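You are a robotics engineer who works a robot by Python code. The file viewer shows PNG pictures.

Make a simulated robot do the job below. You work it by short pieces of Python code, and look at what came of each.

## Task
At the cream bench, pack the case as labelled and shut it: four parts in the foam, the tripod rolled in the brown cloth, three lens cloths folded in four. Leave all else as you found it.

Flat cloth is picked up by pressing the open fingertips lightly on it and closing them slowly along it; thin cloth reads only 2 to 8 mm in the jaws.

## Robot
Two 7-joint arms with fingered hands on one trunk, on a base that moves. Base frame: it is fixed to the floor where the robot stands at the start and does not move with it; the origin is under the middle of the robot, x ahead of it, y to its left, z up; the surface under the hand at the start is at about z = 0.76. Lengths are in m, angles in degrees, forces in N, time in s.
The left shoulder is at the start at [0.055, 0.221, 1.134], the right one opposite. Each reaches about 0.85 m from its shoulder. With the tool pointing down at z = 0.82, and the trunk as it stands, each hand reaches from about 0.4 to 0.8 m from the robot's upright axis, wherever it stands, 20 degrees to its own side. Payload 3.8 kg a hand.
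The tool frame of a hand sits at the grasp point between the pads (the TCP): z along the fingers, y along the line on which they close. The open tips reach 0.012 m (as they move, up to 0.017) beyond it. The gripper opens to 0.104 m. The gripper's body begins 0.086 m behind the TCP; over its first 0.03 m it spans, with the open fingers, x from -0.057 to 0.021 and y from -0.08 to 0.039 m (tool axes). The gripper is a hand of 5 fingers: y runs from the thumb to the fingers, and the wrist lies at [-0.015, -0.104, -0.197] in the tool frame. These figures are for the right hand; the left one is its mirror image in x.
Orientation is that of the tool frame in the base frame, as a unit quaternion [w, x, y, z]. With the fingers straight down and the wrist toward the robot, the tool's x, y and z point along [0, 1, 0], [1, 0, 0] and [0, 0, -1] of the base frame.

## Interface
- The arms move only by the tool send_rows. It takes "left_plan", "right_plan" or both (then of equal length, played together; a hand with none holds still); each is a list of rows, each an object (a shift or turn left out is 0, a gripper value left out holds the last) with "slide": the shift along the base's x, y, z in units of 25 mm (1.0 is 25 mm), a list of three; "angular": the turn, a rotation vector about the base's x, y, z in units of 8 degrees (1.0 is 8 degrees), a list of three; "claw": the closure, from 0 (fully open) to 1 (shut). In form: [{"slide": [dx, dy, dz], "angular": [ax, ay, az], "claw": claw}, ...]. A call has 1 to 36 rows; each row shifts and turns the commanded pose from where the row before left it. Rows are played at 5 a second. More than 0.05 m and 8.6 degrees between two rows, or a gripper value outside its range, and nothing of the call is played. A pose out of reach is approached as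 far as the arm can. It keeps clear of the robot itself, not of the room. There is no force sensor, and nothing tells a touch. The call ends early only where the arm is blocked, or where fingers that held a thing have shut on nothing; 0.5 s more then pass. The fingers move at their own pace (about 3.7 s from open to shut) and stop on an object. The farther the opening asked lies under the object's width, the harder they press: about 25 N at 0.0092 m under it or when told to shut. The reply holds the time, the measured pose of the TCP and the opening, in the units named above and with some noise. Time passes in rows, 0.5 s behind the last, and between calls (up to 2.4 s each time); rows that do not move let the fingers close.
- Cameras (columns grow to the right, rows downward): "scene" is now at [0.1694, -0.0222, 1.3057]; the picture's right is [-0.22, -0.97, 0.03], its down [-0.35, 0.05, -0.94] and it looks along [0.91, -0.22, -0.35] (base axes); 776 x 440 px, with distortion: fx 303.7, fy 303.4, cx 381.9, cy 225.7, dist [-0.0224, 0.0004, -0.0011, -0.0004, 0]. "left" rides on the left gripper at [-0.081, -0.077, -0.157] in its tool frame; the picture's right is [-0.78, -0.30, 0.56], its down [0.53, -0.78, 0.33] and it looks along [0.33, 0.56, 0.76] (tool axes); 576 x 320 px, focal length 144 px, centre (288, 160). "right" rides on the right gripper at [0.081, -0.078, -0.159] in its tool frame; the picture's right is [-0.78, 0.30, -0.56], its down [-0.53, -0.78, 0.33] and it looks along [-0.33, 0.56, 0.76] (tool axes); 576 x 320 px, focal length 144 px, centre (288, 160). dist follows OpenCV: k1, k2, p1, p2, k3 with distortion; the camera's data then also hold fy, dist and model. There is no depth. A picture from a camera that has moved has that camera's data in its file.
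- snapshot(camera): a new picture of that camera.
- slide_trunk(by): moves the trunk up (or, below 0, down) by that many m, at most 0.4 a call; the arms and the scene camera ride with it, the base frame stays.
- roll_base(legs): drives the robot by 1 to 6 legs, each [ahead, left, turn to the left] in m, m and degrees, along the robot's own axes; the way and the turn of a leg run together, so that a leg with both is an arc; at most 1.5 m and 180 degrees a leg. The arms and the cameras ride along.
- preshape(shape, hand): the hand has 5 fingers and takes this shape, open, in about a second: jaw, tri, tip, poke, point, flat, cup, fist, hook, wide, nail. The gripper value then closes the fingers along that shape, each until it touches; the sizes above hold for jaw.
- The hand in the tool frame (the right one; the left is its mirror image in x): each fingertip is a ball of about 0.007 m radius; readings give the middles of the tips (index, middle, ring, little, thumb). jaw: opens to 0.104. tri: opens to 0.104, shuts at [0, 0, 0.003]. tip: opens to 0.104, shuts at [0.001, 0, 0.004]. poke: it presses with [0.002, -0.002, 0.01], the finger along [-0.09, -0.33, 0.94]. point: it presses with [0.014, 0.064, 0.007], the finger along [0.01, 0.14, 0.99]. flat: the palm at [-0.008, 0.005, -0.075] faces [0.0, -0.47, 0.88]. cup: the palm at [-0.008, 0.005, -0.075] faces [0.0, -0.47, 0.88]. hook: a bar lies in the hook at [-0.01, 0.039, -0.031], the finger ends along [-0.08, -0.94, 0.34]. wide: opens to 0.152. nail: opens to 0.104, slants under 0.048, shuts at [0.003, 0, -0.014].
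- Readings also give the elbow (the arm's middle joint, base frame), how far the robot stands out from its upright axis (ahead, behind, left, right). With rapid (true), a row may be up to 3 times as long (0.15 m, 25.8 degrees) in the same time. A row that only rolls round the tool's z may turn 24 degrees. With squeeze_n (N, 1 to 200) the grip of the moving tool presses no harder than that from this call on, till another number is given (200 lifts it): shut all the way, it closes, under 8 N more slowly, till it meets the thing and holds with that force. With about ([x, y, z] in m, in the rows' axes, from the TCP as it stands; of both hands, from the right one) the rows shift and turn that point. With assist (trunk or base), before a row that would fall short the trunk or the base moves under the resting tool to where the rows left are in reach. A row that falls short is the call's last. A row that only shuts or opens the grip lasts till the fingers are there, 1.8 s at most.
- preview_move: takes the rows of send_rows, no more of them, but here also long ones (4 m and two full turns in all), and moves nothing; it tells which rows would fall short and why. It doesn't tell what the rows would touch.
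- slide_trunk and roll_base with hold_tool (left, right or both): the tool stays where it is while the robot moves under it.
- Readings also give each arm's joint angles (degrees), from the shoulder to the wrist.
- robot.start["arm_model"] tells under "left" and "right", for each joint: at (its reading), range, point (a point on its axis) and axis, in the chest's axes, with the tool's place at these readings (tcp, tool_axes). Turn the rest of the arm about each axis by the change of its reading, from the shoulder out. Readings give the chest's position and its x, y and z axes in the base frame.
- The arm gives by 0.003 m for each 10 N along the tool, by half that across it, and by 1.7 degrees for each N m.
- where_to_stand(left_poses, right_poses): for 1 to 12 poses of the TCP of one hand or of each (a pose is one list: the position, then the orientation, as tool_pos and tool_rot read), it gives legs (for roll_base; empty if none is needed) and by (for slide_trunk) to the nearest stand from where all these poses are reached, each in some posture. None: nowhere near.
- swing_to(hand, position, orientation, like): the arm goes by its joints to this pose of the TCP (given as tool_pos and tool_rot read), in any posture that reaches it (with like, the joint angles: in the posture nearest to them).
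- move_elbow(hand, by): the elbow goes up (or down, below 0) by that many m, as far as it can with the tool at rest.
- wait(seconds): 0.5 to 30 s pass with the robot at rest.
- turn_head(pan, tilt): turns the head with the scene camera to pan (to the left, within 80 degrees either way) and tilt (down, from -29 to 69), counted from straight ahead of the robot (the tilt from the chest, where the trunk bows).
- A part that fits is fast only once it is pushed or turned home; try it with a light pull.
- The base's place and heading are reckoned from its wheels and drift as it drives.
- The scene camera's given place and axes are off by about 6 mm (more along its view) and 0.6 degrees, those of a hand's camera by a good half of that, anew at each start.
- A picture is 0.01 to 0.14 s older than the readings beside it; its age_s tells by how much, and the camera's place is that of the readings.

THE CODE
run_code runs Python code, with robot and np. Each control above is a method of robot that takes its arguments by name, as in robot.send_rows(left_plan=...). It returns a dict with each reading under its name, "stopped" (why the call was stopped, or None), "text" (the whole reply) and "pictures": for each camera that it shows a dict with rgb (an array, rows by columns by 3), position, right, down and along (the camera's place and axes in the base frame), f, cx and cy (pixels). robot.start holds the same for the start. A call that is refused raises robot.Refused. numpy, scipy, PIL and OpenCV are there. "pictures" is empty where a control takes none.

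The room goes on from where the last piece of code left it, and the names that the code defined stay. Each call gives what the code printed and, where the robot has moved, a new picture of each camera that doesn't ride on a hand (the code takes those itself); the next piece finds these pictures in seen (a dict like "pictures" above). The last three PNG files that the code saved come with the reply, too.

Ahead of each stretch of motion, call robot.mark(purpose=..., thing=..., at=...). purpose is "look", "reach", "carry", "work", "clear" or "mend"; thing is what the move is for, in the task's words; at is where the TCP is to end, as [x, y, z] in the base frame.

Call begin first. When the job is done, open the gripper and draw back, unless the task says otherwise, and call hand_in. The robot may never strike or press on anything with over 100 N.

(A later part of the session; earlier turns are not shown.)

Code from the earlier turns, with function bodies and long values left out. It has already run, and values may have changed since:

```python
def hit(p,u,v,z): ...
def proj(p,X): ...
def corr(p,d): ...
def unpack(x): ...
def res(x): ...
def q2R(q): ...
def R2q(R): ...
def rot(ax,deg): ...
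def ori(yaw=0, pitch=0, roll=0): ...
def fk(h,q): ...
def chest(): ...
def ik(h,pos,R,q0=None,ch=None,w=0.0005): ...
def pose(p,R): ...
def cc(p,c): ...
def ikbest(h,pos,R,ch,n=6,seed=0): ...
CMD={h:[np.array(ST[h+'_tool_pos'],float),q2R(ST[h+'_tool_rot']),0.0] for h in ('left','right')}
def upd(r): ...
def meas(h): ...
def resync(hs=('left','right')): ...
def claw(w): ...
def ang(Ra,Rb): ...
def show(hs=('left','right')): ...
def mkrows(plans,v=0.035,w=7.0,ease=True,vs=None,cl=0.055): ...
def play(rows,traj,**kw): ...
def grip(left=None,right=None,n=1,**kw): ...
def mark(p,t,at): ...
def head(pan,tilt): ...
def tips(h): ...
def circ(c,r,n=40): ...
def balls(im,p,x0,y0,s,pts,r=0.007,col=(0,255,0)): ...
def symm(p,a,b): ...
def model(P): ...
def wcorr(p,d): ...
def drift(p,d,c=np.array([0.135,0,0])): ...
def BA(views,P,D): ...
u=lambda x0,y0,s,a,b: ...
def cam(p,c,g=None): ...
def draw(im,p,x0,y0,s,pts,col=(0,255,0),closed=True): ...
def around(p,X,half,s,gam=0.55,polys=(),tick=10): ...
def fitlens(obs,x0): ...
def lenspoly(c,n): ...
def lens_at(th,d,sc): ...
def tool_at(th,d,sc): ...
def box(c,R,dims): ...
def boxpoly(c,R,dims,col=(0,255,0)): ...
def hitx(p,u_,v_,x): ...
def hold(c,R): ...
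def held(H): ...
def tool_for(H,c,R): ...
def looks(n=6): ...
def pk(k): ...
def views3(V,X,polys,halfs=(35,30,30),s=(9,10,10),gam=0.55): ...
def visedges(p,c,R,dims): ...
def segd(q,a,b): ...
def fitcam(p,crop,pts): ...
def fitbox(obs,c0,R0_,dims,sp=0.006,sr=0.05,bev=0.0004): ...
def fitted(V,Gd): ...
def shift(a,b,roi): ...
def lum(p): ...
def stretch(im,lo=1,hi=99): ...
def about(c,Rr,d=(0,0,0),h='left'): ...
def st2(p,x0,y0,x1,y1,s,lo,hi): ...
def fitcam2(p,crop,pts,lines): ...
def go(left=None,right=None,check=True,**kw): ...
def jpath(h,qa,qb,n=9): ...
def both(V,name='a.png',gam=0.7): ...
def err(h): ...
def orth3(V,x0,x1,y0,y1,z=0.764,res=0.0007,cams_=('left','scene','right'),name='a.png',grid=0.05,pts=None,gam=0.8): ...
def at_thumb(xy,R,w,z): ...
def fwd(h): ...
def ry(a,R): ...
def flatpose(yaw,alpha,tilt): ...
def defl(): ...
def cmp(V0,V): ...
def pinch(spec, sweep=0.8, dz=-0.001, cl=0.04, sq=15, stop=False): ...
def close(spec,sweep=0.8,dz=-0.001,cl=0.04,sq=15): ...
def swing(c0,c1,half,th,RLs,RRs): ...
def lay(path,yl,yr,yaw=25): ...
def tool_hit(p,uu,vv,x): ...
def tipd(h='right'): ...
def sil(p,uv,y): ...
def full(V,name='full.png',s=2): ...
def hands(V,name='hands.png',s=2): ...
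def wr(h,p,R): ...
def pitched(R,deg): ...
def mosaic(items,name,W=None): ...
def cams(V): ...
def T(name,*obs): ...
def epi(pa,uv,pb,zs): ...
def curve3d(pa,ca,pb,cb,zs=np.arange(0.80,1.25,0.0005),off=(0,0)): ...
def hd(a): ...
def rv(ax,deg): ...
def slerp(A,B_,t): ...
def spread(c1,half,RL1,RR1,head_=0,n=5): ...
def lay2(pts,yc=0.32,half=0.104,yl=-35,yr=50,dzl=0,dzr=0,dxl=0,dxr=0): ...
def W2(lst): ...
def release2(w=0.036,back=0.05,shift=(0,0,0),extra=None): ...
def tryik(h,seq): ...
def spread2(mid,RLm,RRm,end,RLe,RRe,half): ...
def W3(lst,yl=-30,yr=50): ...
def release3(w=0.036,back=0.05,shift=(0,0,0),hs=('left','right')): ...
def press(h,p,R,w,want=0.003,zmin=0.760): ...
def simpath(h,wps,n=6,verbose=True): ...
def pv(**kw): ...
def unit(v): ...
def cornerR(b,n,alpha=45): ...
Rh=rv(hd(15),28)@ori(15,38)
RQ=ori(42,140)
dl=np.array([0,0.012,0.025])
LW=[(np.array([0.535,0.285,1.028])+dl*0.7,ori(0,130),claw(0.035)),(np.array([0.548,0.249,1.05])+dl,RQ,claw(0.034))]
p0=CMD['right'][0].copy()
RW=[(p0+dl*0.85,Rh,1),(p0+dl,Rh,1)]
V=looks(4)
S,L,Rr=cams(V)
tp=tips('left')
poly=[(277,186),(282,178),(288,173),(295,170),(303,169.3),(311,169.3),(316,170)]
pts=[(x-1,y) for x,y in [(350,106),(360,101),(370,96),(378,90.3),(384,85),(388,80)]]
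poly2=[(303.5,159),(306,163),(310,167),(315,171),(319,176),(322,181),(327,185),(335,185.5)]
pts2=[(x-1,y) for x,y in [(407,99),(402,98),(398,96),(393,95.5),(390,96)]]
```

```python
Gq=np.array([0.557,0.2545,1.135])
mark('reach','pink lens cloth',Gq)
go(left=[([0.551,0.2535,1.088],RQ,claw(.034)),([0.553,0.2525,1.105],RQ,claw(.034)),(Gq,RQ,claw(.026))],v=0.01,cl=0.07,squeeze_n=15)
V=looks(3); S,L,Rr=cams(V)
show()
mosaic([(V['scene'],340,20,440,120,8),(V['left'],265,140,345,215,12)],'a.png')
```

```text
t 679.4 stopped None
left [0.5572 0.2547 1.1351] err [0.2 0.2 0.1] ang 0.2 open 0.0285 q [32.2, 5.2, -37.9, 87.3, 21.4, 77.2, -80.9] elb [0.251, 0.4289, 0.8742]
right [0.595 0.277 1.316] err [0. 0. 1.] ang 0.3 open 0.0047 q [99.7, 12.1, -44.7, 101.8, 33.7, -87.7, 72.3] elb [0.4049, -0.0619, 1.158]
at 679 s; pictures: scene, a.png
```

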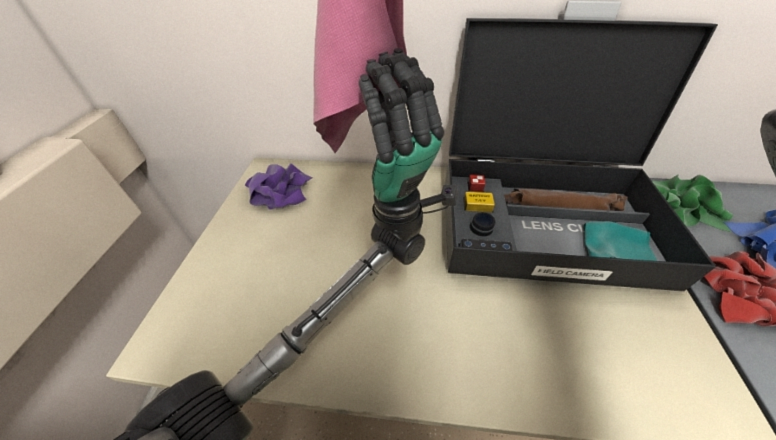

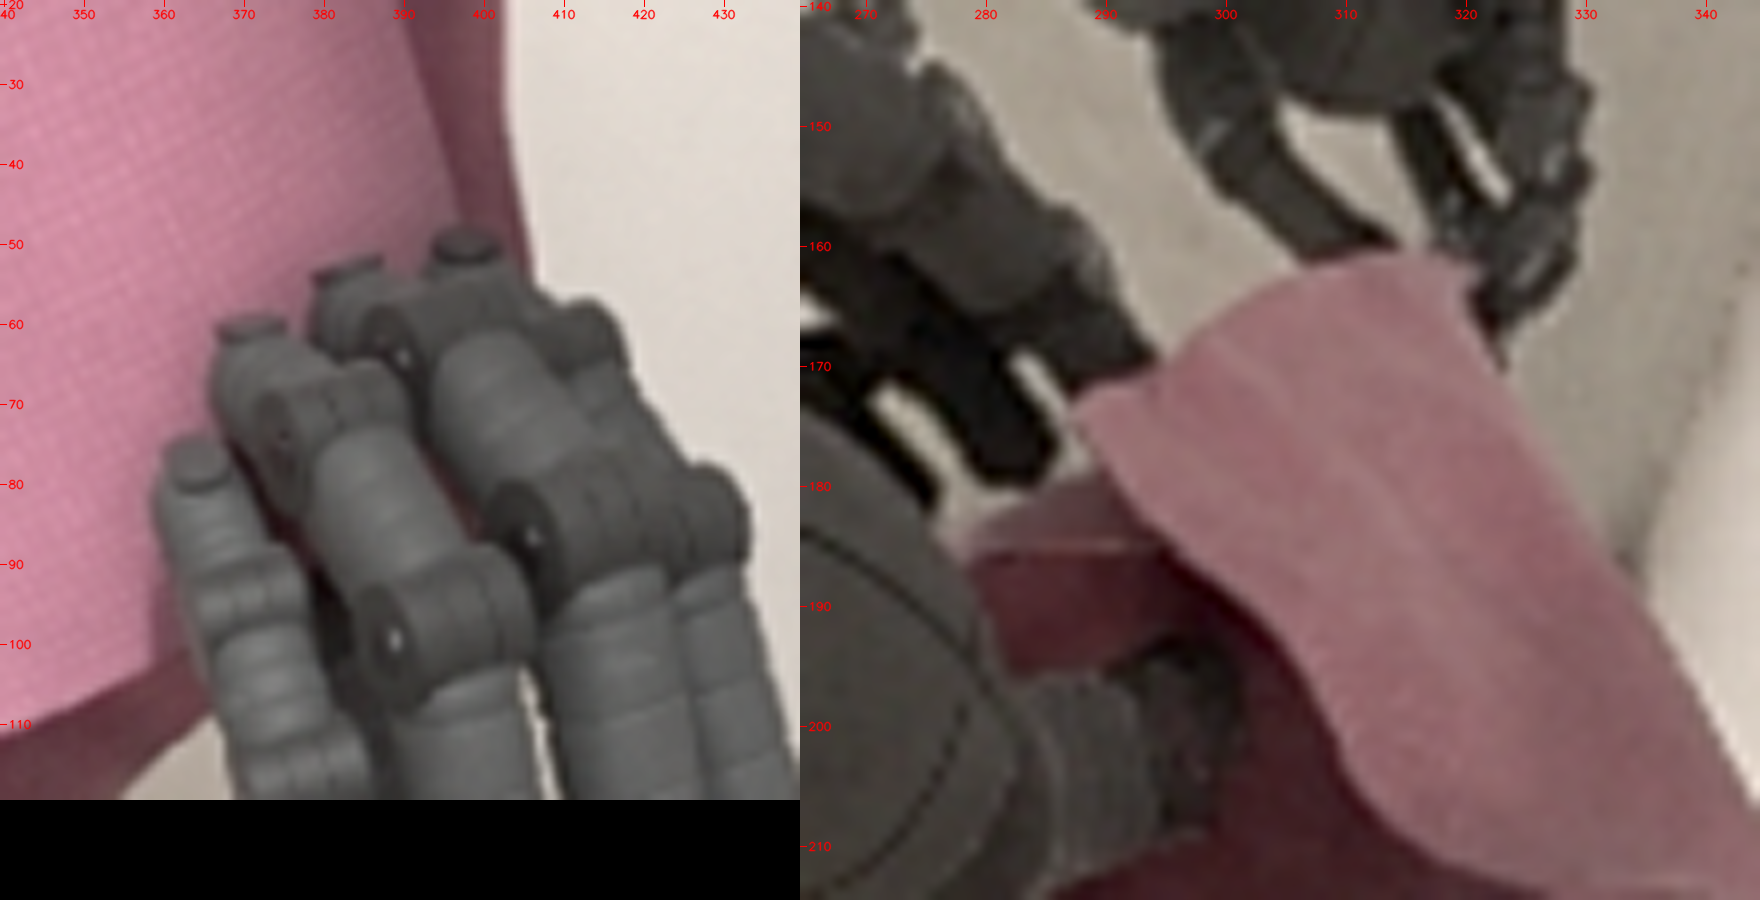

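```python
go(left=[(Gq+np.array([0.001,0,0.002]),RQ,1)],v=0.005,cl=0.07,squeeze_n=15)
grip(left=1)
V=looks(3); S,L,Rr=cams(V)
show()
mosaic([(V['scene'],340,20,440,120,8),(V['left'],265,140,345,215,12)],'a.png')
```

```text
t 682.2 stopped None
left [0.558  0.2548 1.137 ] err [0.  0.3 0. ] ang 0.2 open 0.0086 q [32.4, 5.2, -37.8, 87.3, 21.5, 76.9, -80.8] elb [0.251, 0.4289, 0.8742]
right [0.595  0.2771 1.3161] err [0.  0.1 1.1] ang 0.3 open 0.0047 q [99.7, 12.1, -44.7, 101.8, 33.7, -87.7, 72.3] elb [0.4049, -0.0619, 1.158]
at 682 s; pictures: scene, a.png
```

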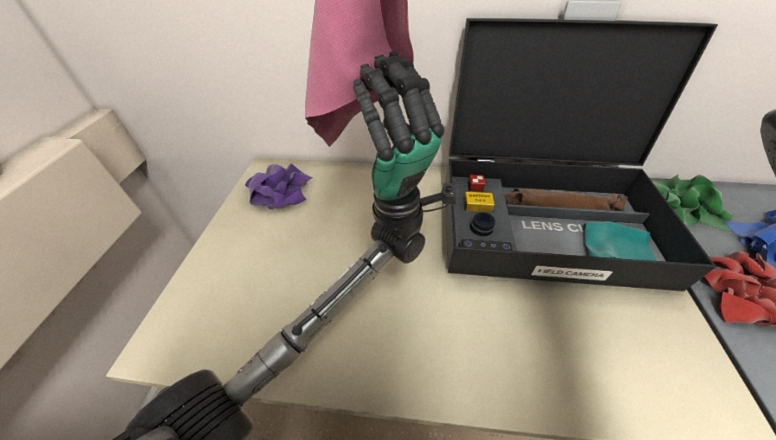

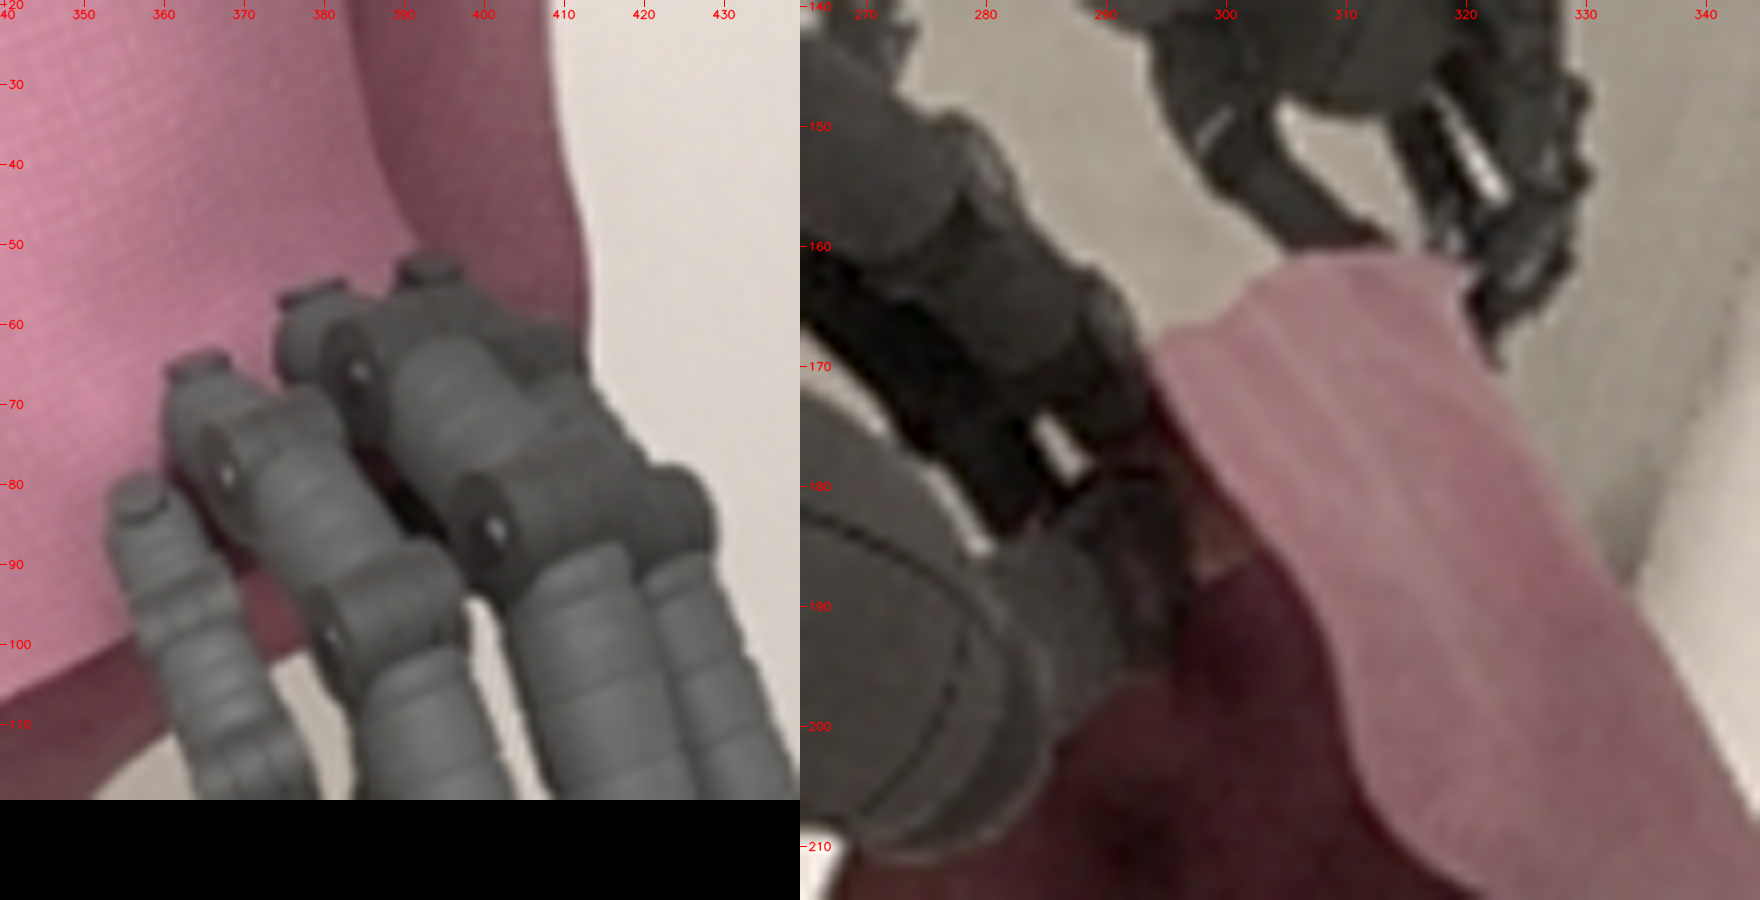

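```python
grip(left=1); show()
V=looks(3); S,L,Rr=cams(V)
mosaic([(V['scene'],340,20,440,120,8),(V['left'],265,140,345,215,12)],'a.png')
import dis
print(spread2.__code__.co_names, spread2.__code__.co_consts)
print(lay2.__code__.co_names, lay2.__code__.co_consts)
```

```text
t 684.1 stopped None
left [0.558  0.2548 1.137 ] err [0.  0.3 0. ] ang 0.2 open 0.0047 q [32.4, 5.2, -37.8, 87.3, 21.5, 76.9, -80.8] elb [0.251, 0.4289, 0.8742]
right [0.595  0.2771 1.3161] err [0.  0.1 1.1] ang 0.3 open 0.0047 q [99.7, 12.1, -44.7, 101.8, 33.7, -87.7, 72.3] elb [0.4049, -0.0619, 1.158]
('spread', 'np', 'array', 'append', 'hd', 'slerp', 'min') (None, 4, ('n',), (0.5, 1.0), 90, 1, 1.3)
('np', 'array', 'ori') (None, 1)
at 684 s; pictures: scene, a.png
```

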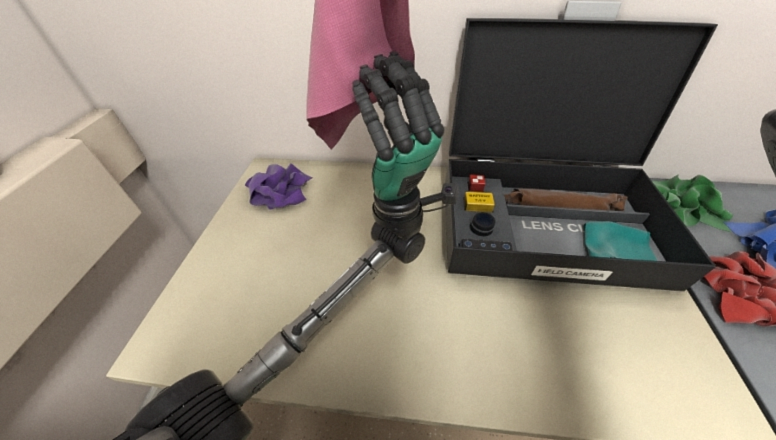

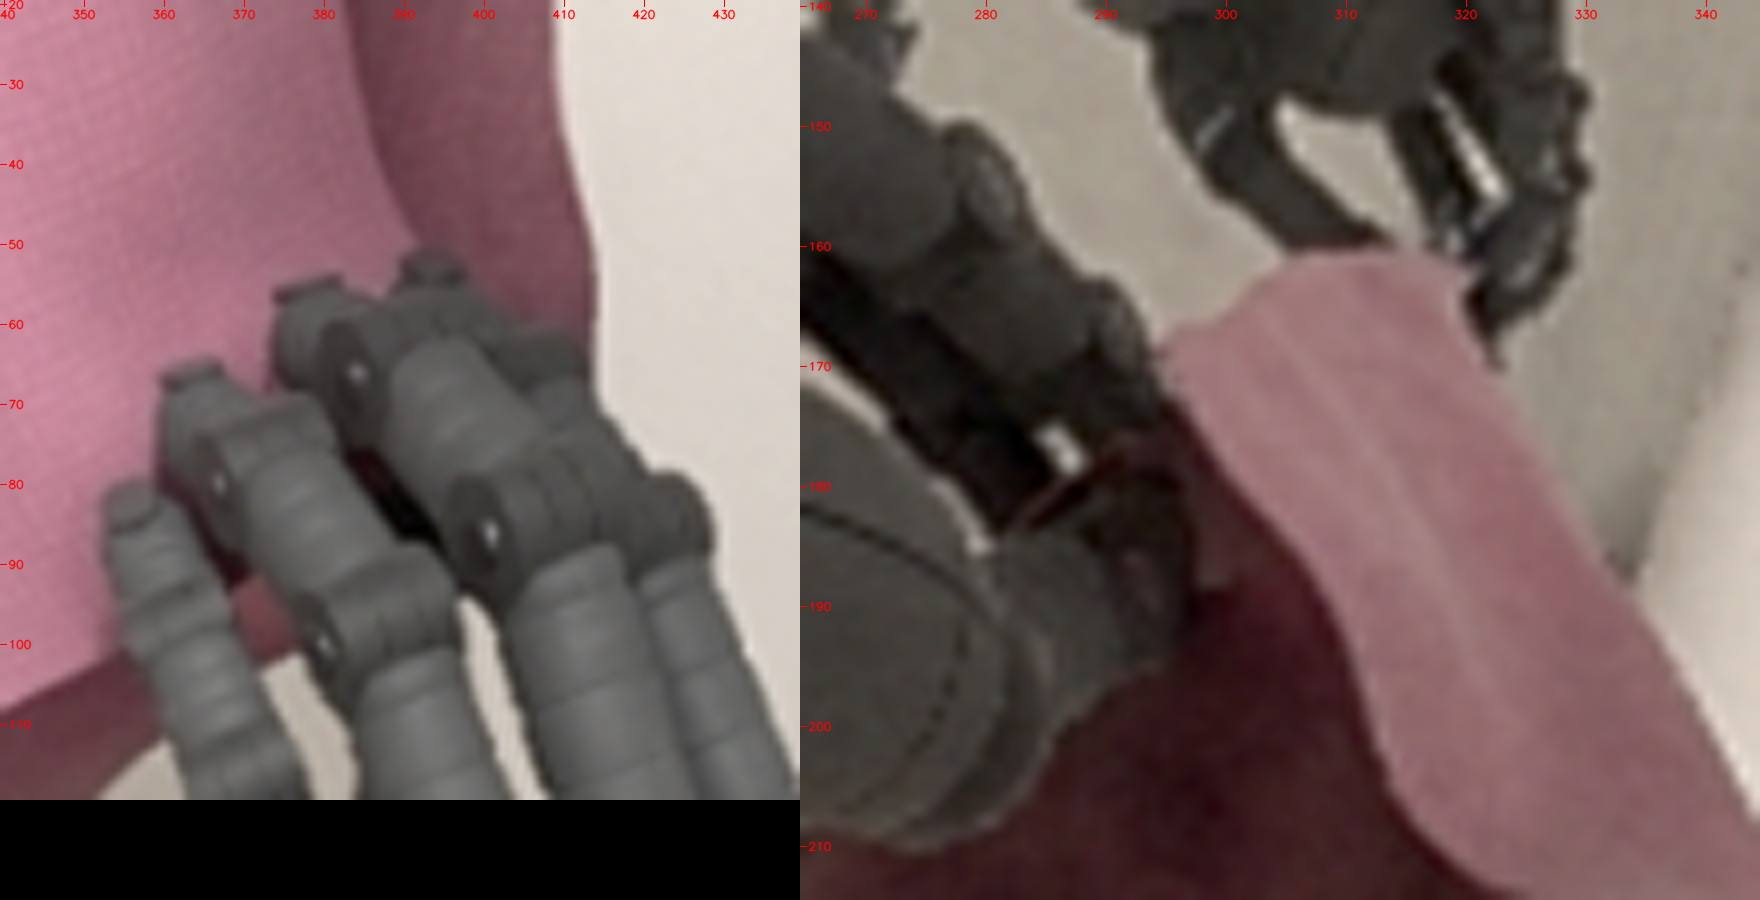

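```python
show()
Re=ori(50,18)
LW=[([0.52,0.285,1.145],ori(15,130),1),([0.525,0.35,1.15],ori(-18,112),1),([0.555,0.40,1.14],ori(-36,82),1),([0.55,0.412,1.10],ori(-34,48),1),([0.51,0.417,1.035],ori(-30,12),1)]
RW=[([0.615,0.27,1.295],slerp(Rh,Re,0.1),1),([0.62,0.255,1.26],slerp(Rh,Re,0.25),1),([0.605,0.24,1.19],slerp(Rh,Re,0.5),1),([0.56,0.228,1.11],slerp(Rh,Re,0.75),1),([0.51,0.223,1.035],Re,1)]
for a,b in zip(RW,LW): print(np.linalg.norm(np.array(a[0])-b[0]), wr('left',np.array(b[0]),b[1]), wr('right',np.array(a[0]),a[1]))
print(pv(left=LW,right=RW))
simpath('left',[(np.array(a),b) for a,b,c in LW]); simpath('right',[(np.array(a),b) for a,b,c in RW])
```

```text
t 684.1 stopped None
left [0.558  0.2548 1.137 ] err [0.  0.3 0. ] ang 0.2 open 0.0047 q [32.4, 5.2, -37.8, 87.3, 21.5, 76.9, -80.8] elb [0.251, 0.4289, 0.8742]
right [0.595  0.2771 1.3161] err [0.  0.1 1.1] ang 0.3 open 0.0047 q [99.7, 12.1, -44.7, 101.8, 33.7, -87.7, 72.3] elb [0.4049, -0.0619, 1.158]
0.17818529681205453 [0.4349 0.2777 0.9387] [0.4409 0.1558 1.3757]
0.17363755354185342 [0.393  0.4087 0.9798] [0.4584 0.1316 1.3522]
0.17492855684535905 [0.3943 0.5353 1.0644] [0.466  0.1065 1.3028]
0.18454267799075635 [0.3793 0.5452 1.1545] [0.4449 0.0916 1.2441]
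0.19399999999999998 [0.3939 0.5013 1.2061] [0.4188 0.091  1.1902]
every row is in reach
left 
[0.52  0.285 1.145] [ 22.  18. -39. 111.  35.  66. -64.] 0.0 elb [0.2  0.49 0.86]
[0.525 0.35  1.15 ] [ 11.  45. -24. 130.  61.  49. -35.] 0.0 elb [0.15 0.62 0.92]
[0.555 0.4   1.14 ] [-15.  75.  15. 131.  73.  26.   1.] 0.0001 elb [0.11 0.7  1.06]
[0.55  0.412 1.1  ] [-38.  79.  54. 135.  82. -15.   7.] 0.0003 elb [0.1  0.71 1.1 ]
[0.51  0.417 1.035] [-36.  92.  59. 134.  86. -53.  19.] 0.0 elb [0.15 0.71 1.15]
[0.615 0.27  1.295] [ 97.  15. -45. 100.  37. -82.  66.] 0.0 elb [ 0.4  -0.07  1.14]
[0.62  0.255 1.26 ] [ 93.  19. -44. 103.  43. -78.  57.] 0.0 elb [ 0.4  -0.1   1.12]
[0.605 0.24  1.19 ] [ 85.  26. -45. 109.  51. -74.  45.] 0.0 elb [ 0.38 -0.13  1.09]
[0.56  0.228 1.11 ] [ 77.  34. -47. 119.  56. -71.  36.] 0.0 elb [ 0.36 -0.17  1.06]
[0.51  0.223 1.035] [ 71.  39. -51. 128.  58. -70.  27.] 0.0 elb [ 0.34 -0.19  1.04]
at 684 s; pictures: scene
```

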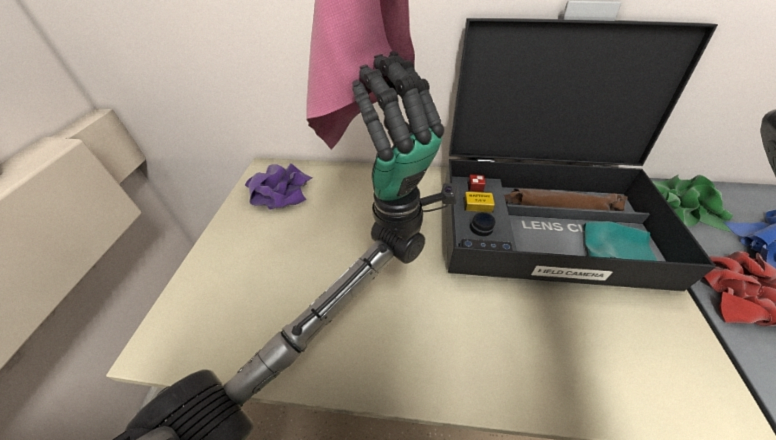

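```python
mark('work','pink lens cloth',[0.51,0.417,1.035])
go(left=LW,right=RW,v=0.02,w=6)
head(8,50)
V=looks(3); S,L,Rr=cams(V)
show()
mosaic([(V['scene'],150,0,500,330,3)],'a.png'); hands(V)
```

```text
t 691.7 stopped None
left [0.5098 0.4171 1.0348] err [-0.2  0.1 -0.2] ang 0.3 open 0.0043 q [-42.3, 91.2, 65.8, 133.8, 85.6, -52.7, 19.6] elb [0.1461, 0.7111, 1.1439]
right [0.5099 0.2226 1.036 ] err [-0.1 -0.4  1. ] ang 0.4 open 0.0043 q [70.9, 39.0, -50.7, 127.5, 58.5, -70.1, 27.3] elb [0.338, -0.188, 1.0358]
at 692 s; pictures: scene, a.png, hands.png
```

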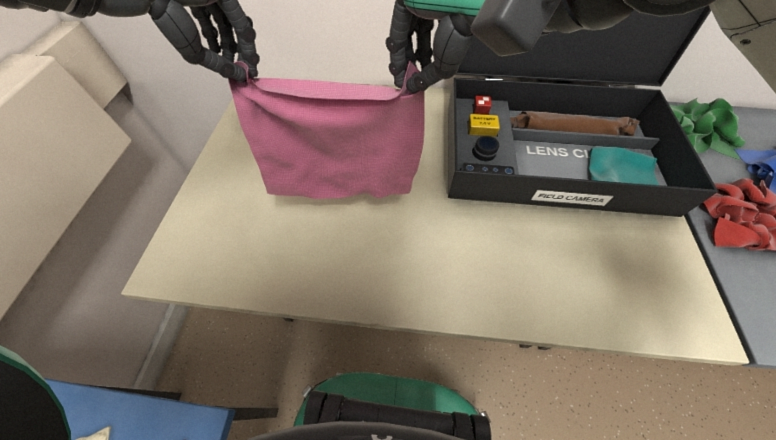

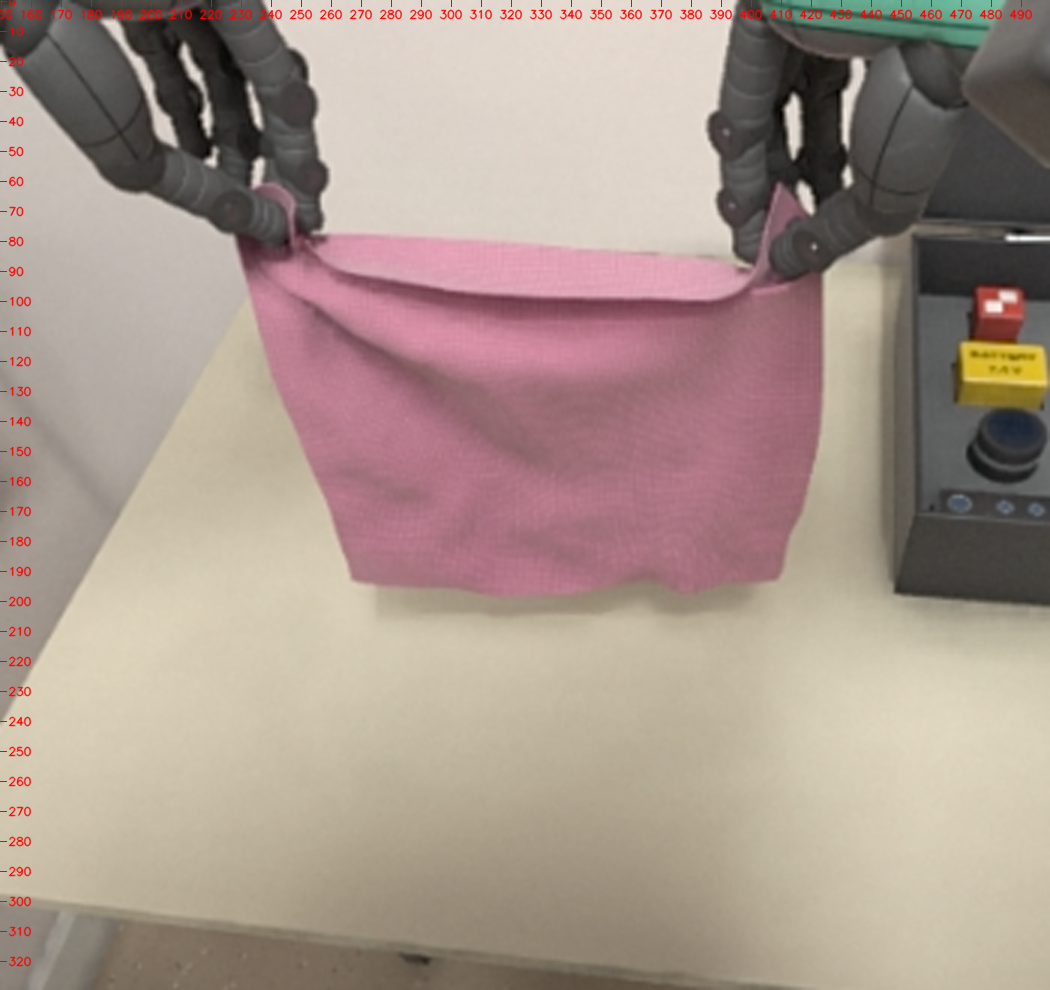

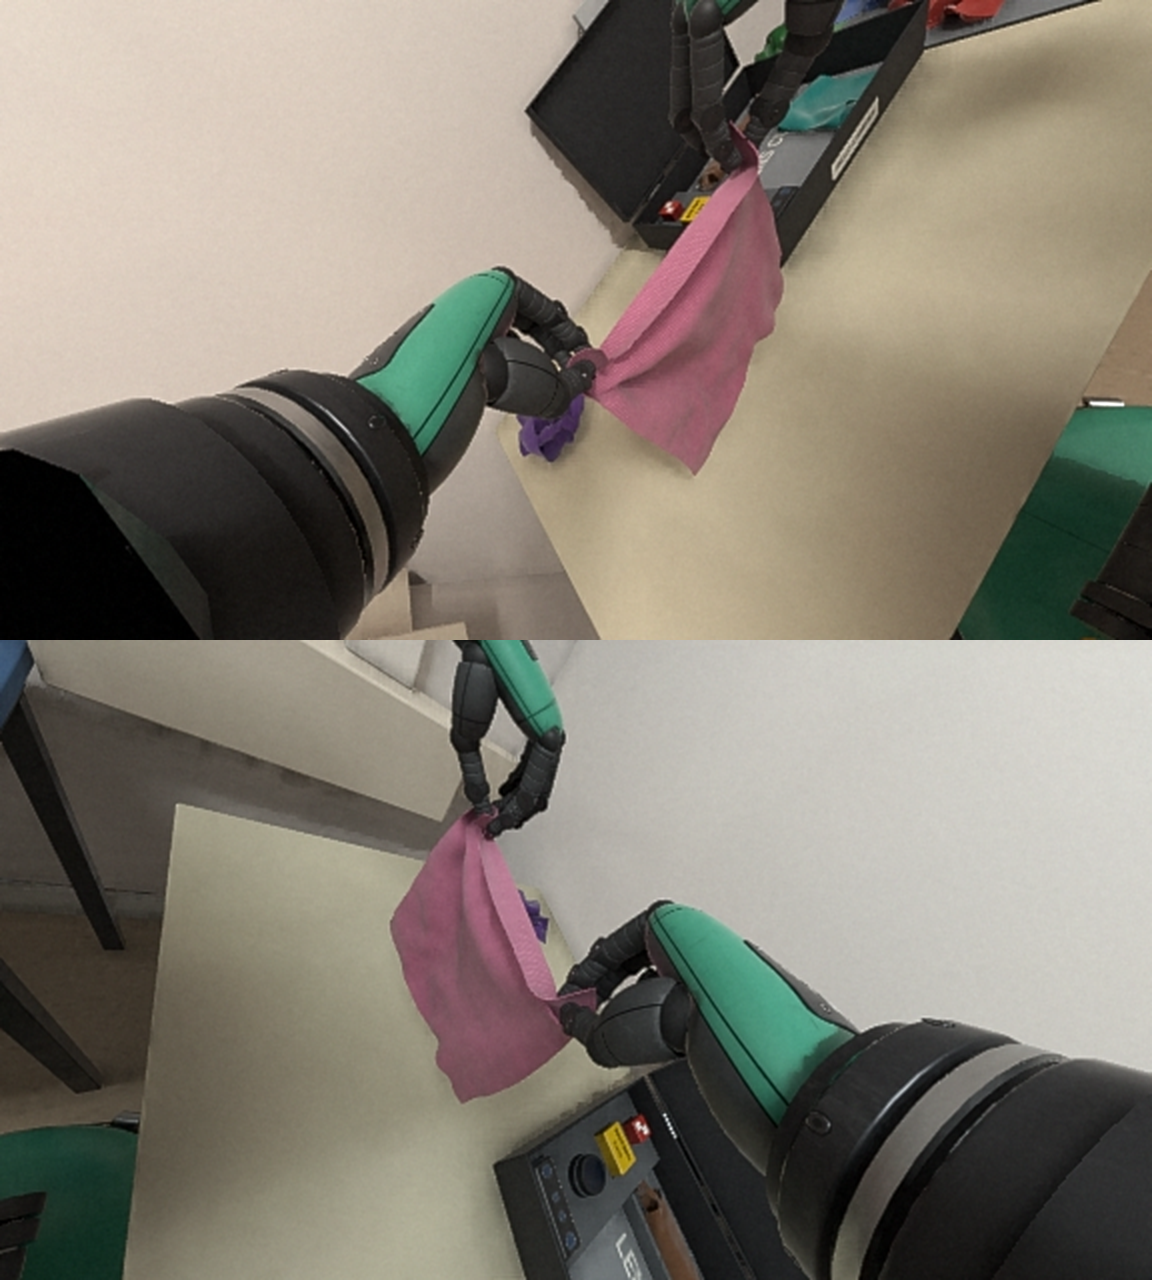

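```python
V=looks(4); S,L,Rr=cams(V)
mosaic([(V['scene'],215,45,295,115,9),(V['scene'],370,45,450,115,9)],'a.png')
mosaic([(V['left'],270,150,330,220,12),(V['right'],255,150,315,210,12)],'b.png')
mosaic([(V['left'],335,45,405,115,10),(V['right'],220,65,280,135,10)],'c.png')
T('ll',(S,266.5,194),(L,348.5,237),(Rr,195.5,142))
T('lr',(S,408,194),(Rr,231,231))
```

```text
ll [0.4828 0.4441 0.8415] [[0.8, -0.6], [-1.1, -0.4], [-1.4, -0.0]]
lr [0.5247 0.2155 0.8207] [[0.0, 0.0], [0.0, -0.0]]
at 692 s; pictures: a.png, b.png, c.png
```

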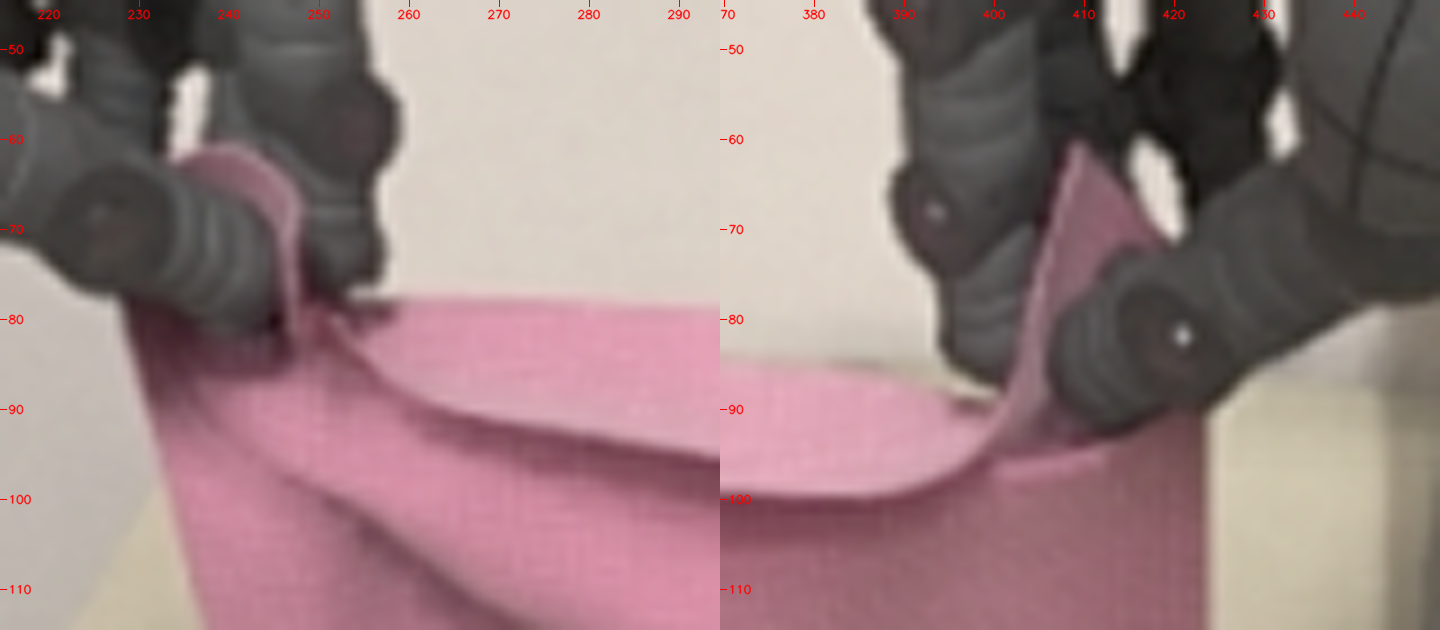

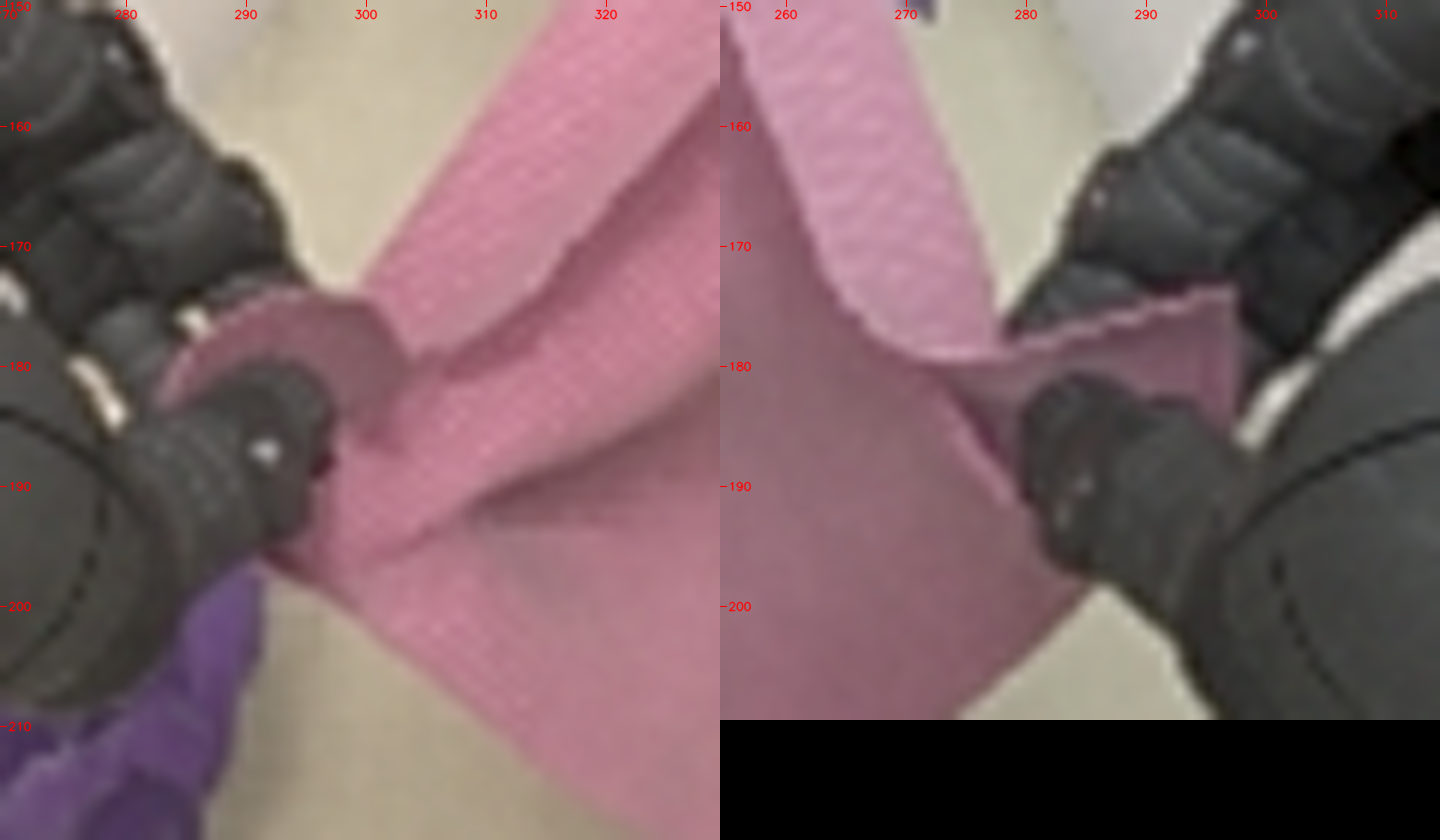

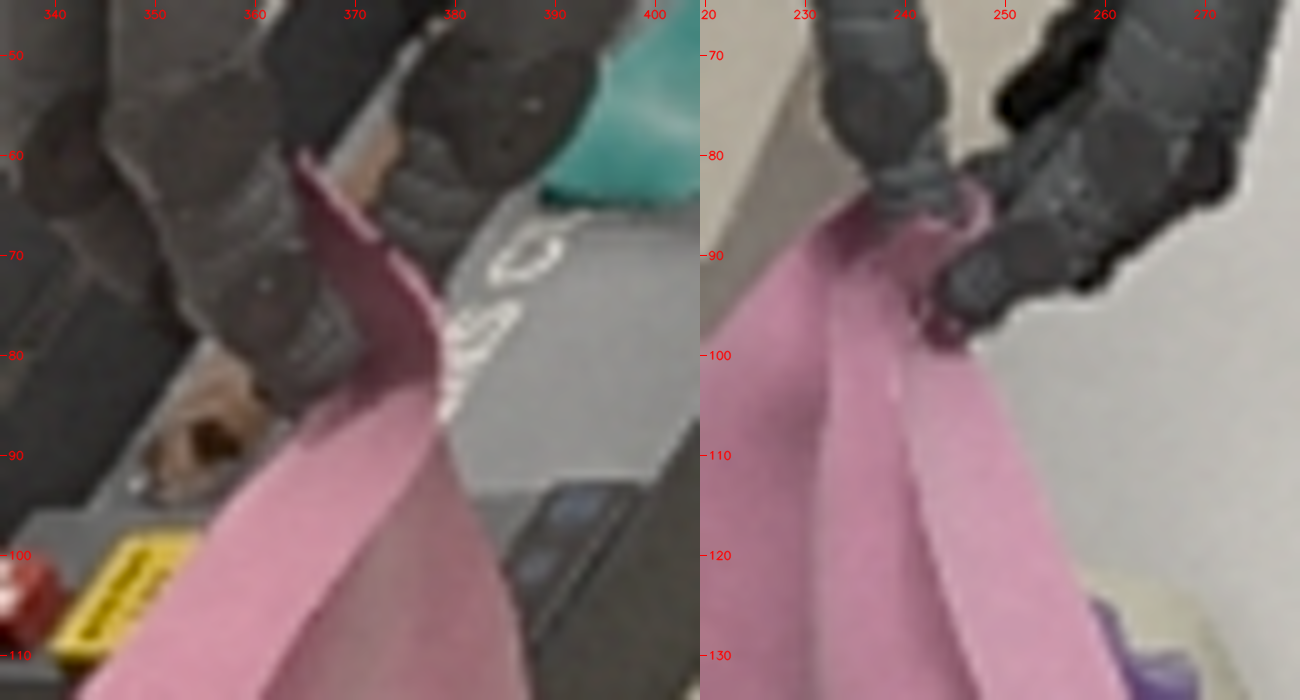

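```python
LW=[([0.507,0.423,1.005],ori(-62,32),1)]
RW=[([0.505,0.219,1.015],ori(52,22),1)]
print(wr('left',np.array(LW[0][0]),LW[0][1])); simpath('left',[(np.array(a),b) for a,b,c in LW])
mark('work','pink lens cloth',LW[0][0])
go(left=LW,right=RW,v=0.01,w=5)
V=looks(4); S,L,Rr=cams(V)
show()
mosaic([(V['scene'],190,40,470,240,5)],'a.png'); hands(V)
```

```text
[0.4298 0.6001 1.117 ]
[0.507 0.423 1.005] [-42.  84.  50. 120. 143. -42. -64.] 0.0 elb [0.12 0.71 1.11]
t 693.8 stopped None
left [0.5072 0.4233 1.0048] err [ 0.2  0.3 -0.2] ang 0.4 open 0.0043 q [-41.7, 84.0, 49.7, 119.8, 142.9, -41.9, -63.6] elb [0.1189, 0.7129, 1.113]
right [0.5055 0.2191 1.0161] err [0.5 0.1 1.1] ang 0.4 open 0.0043 q [64.7, 43.3, -50.2, 130.7, 56.0, -62.3, 24.8] elb [0.3151, -0.2051, 1.0202]
at 694 s; pictures: scene, a.png, hands.png
```

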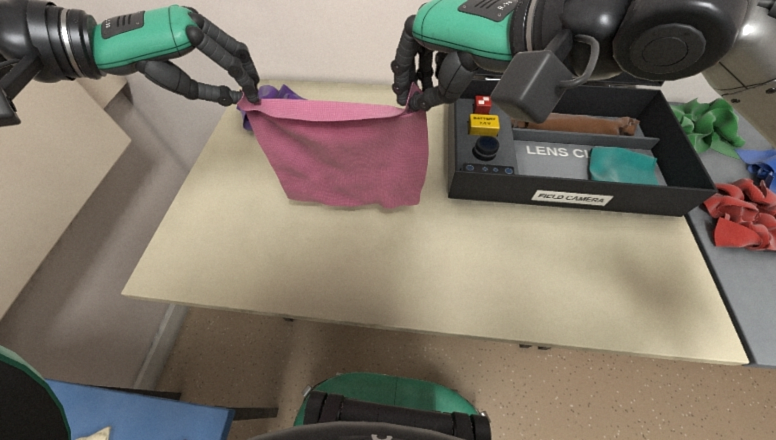

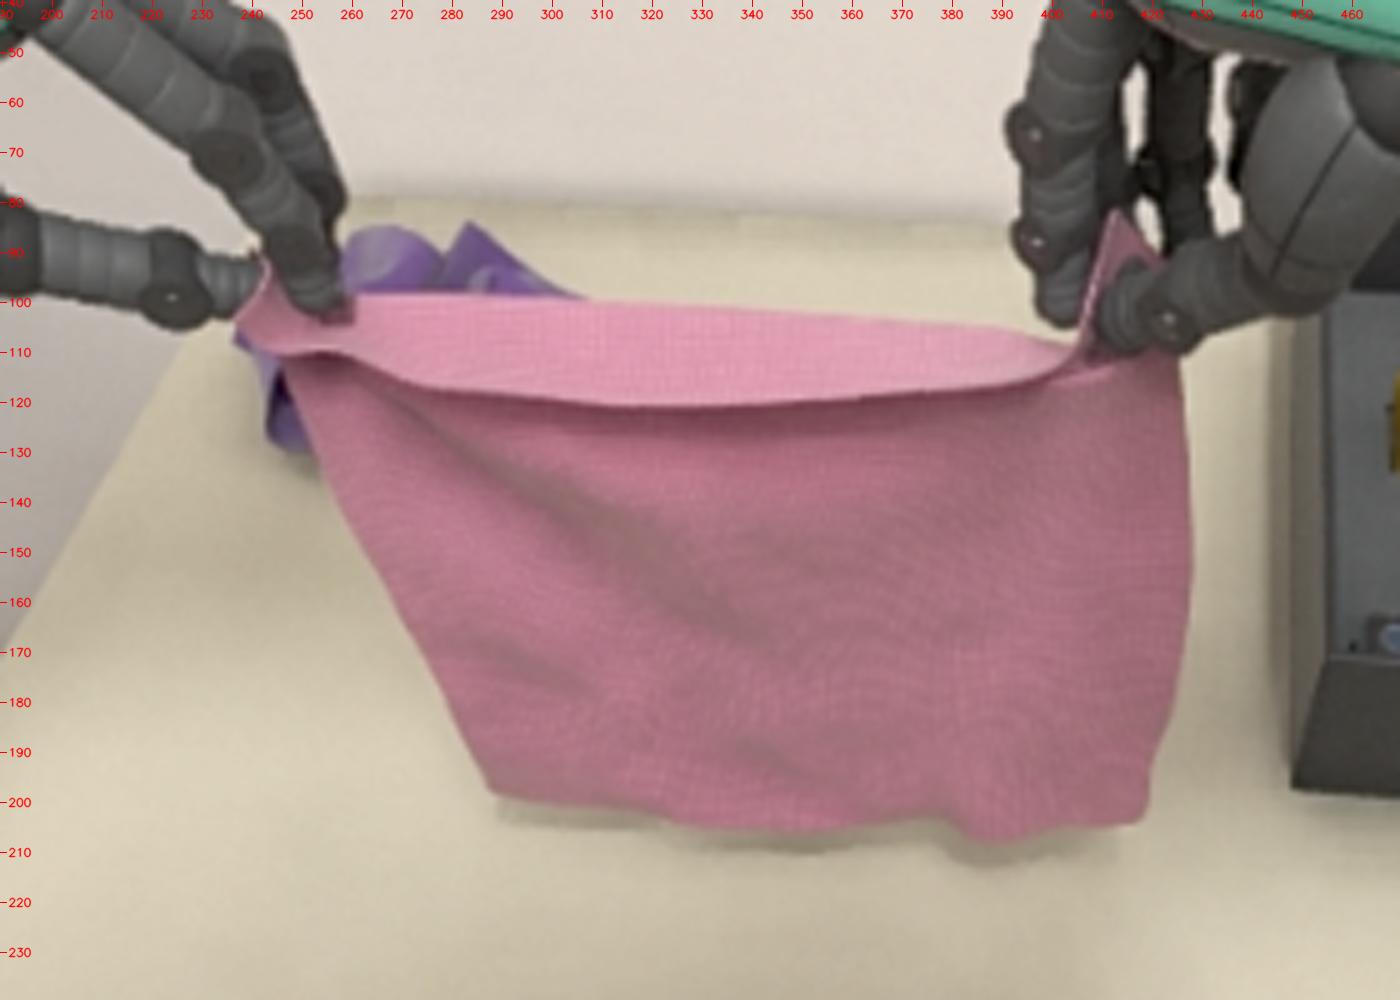

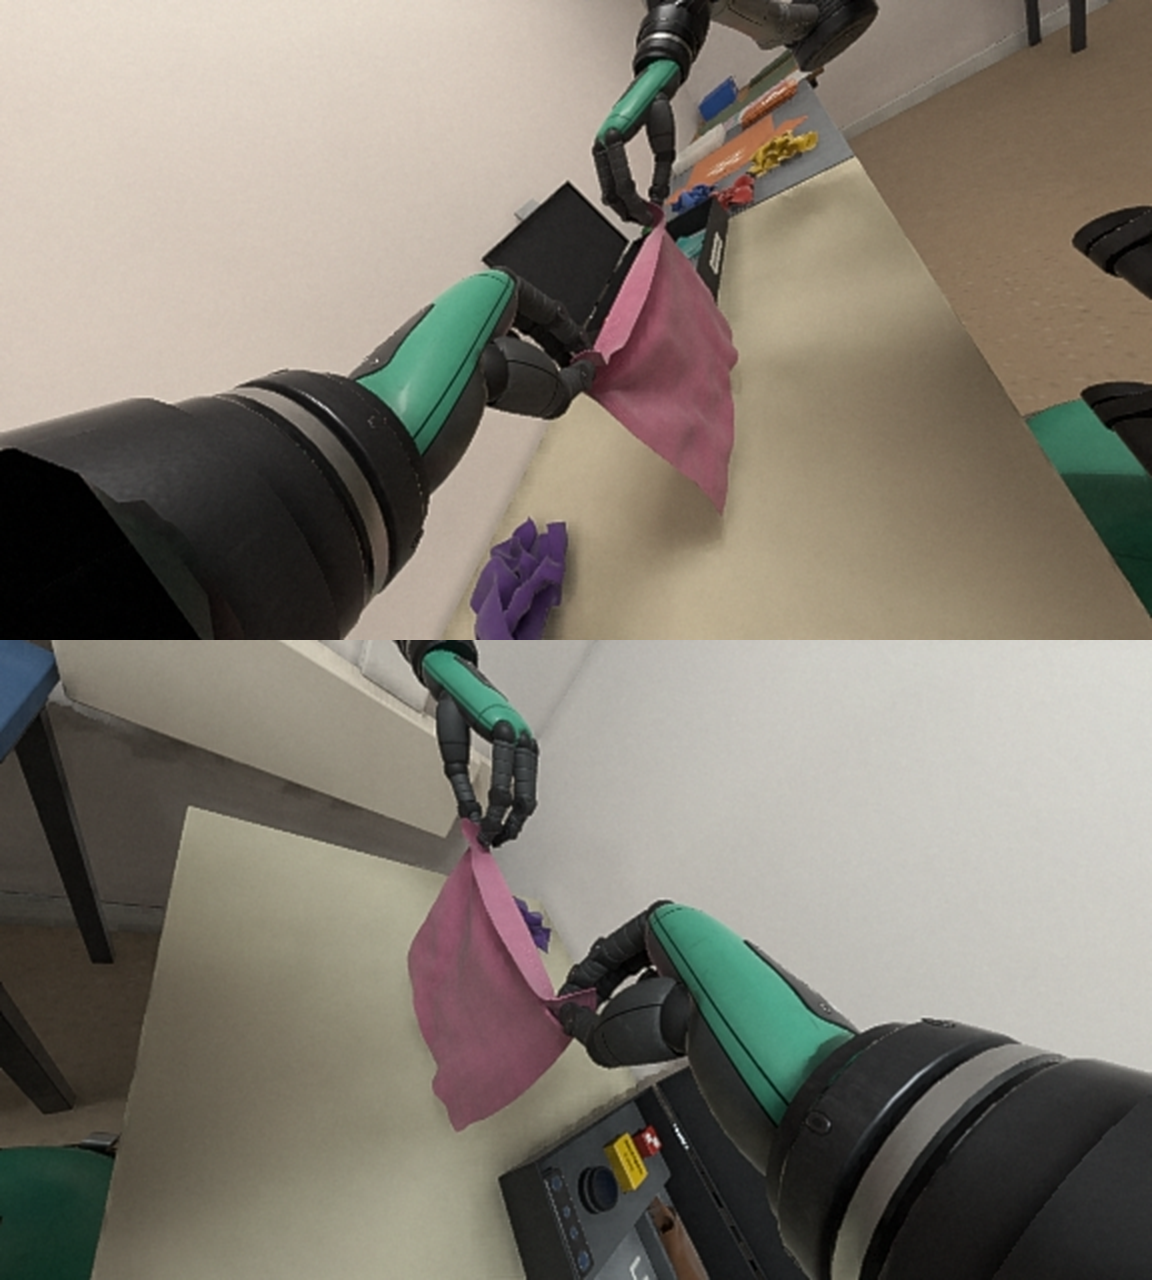

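```python
V=looks(4); S,L,Rr=cams(V)
mosaic([(V['scene'],270,170,440,225,6),(V['left'],335,160,395,270,6)],'a.png')
mosaic([(V['right'],190,70,310,255,5),(V['left'],275,90,355,205,8)],'b.png')
T('ll',(S,286,199),(L,362,257),(Rr,204,160))
T('lr',(S,417.5,205),(Rr,229,245))
T('earR',(S,412.5,83),(Rr,297.3,173.3))
T('earL',(S,236,107),(L,304,182))
```

```text
ll [0.5069 0.4281 0.7948] [[2.9, 0.4], [-1.0, 0.5], [-1.0, -1.4]]
lr [0.5173 0.1979 0.8024] [[-0.3, -0.3], [-0.1, 0.4]]
earR [0.5048 0.2204 1.0409] [[0.2, -1.4], [-1.0, 0.4]]
earL [0.4849 0.4246 1.0067] [[0.1, 1.2], [-1.0, -0.4]]
at 694 s; pictures: a.png, b.png
```

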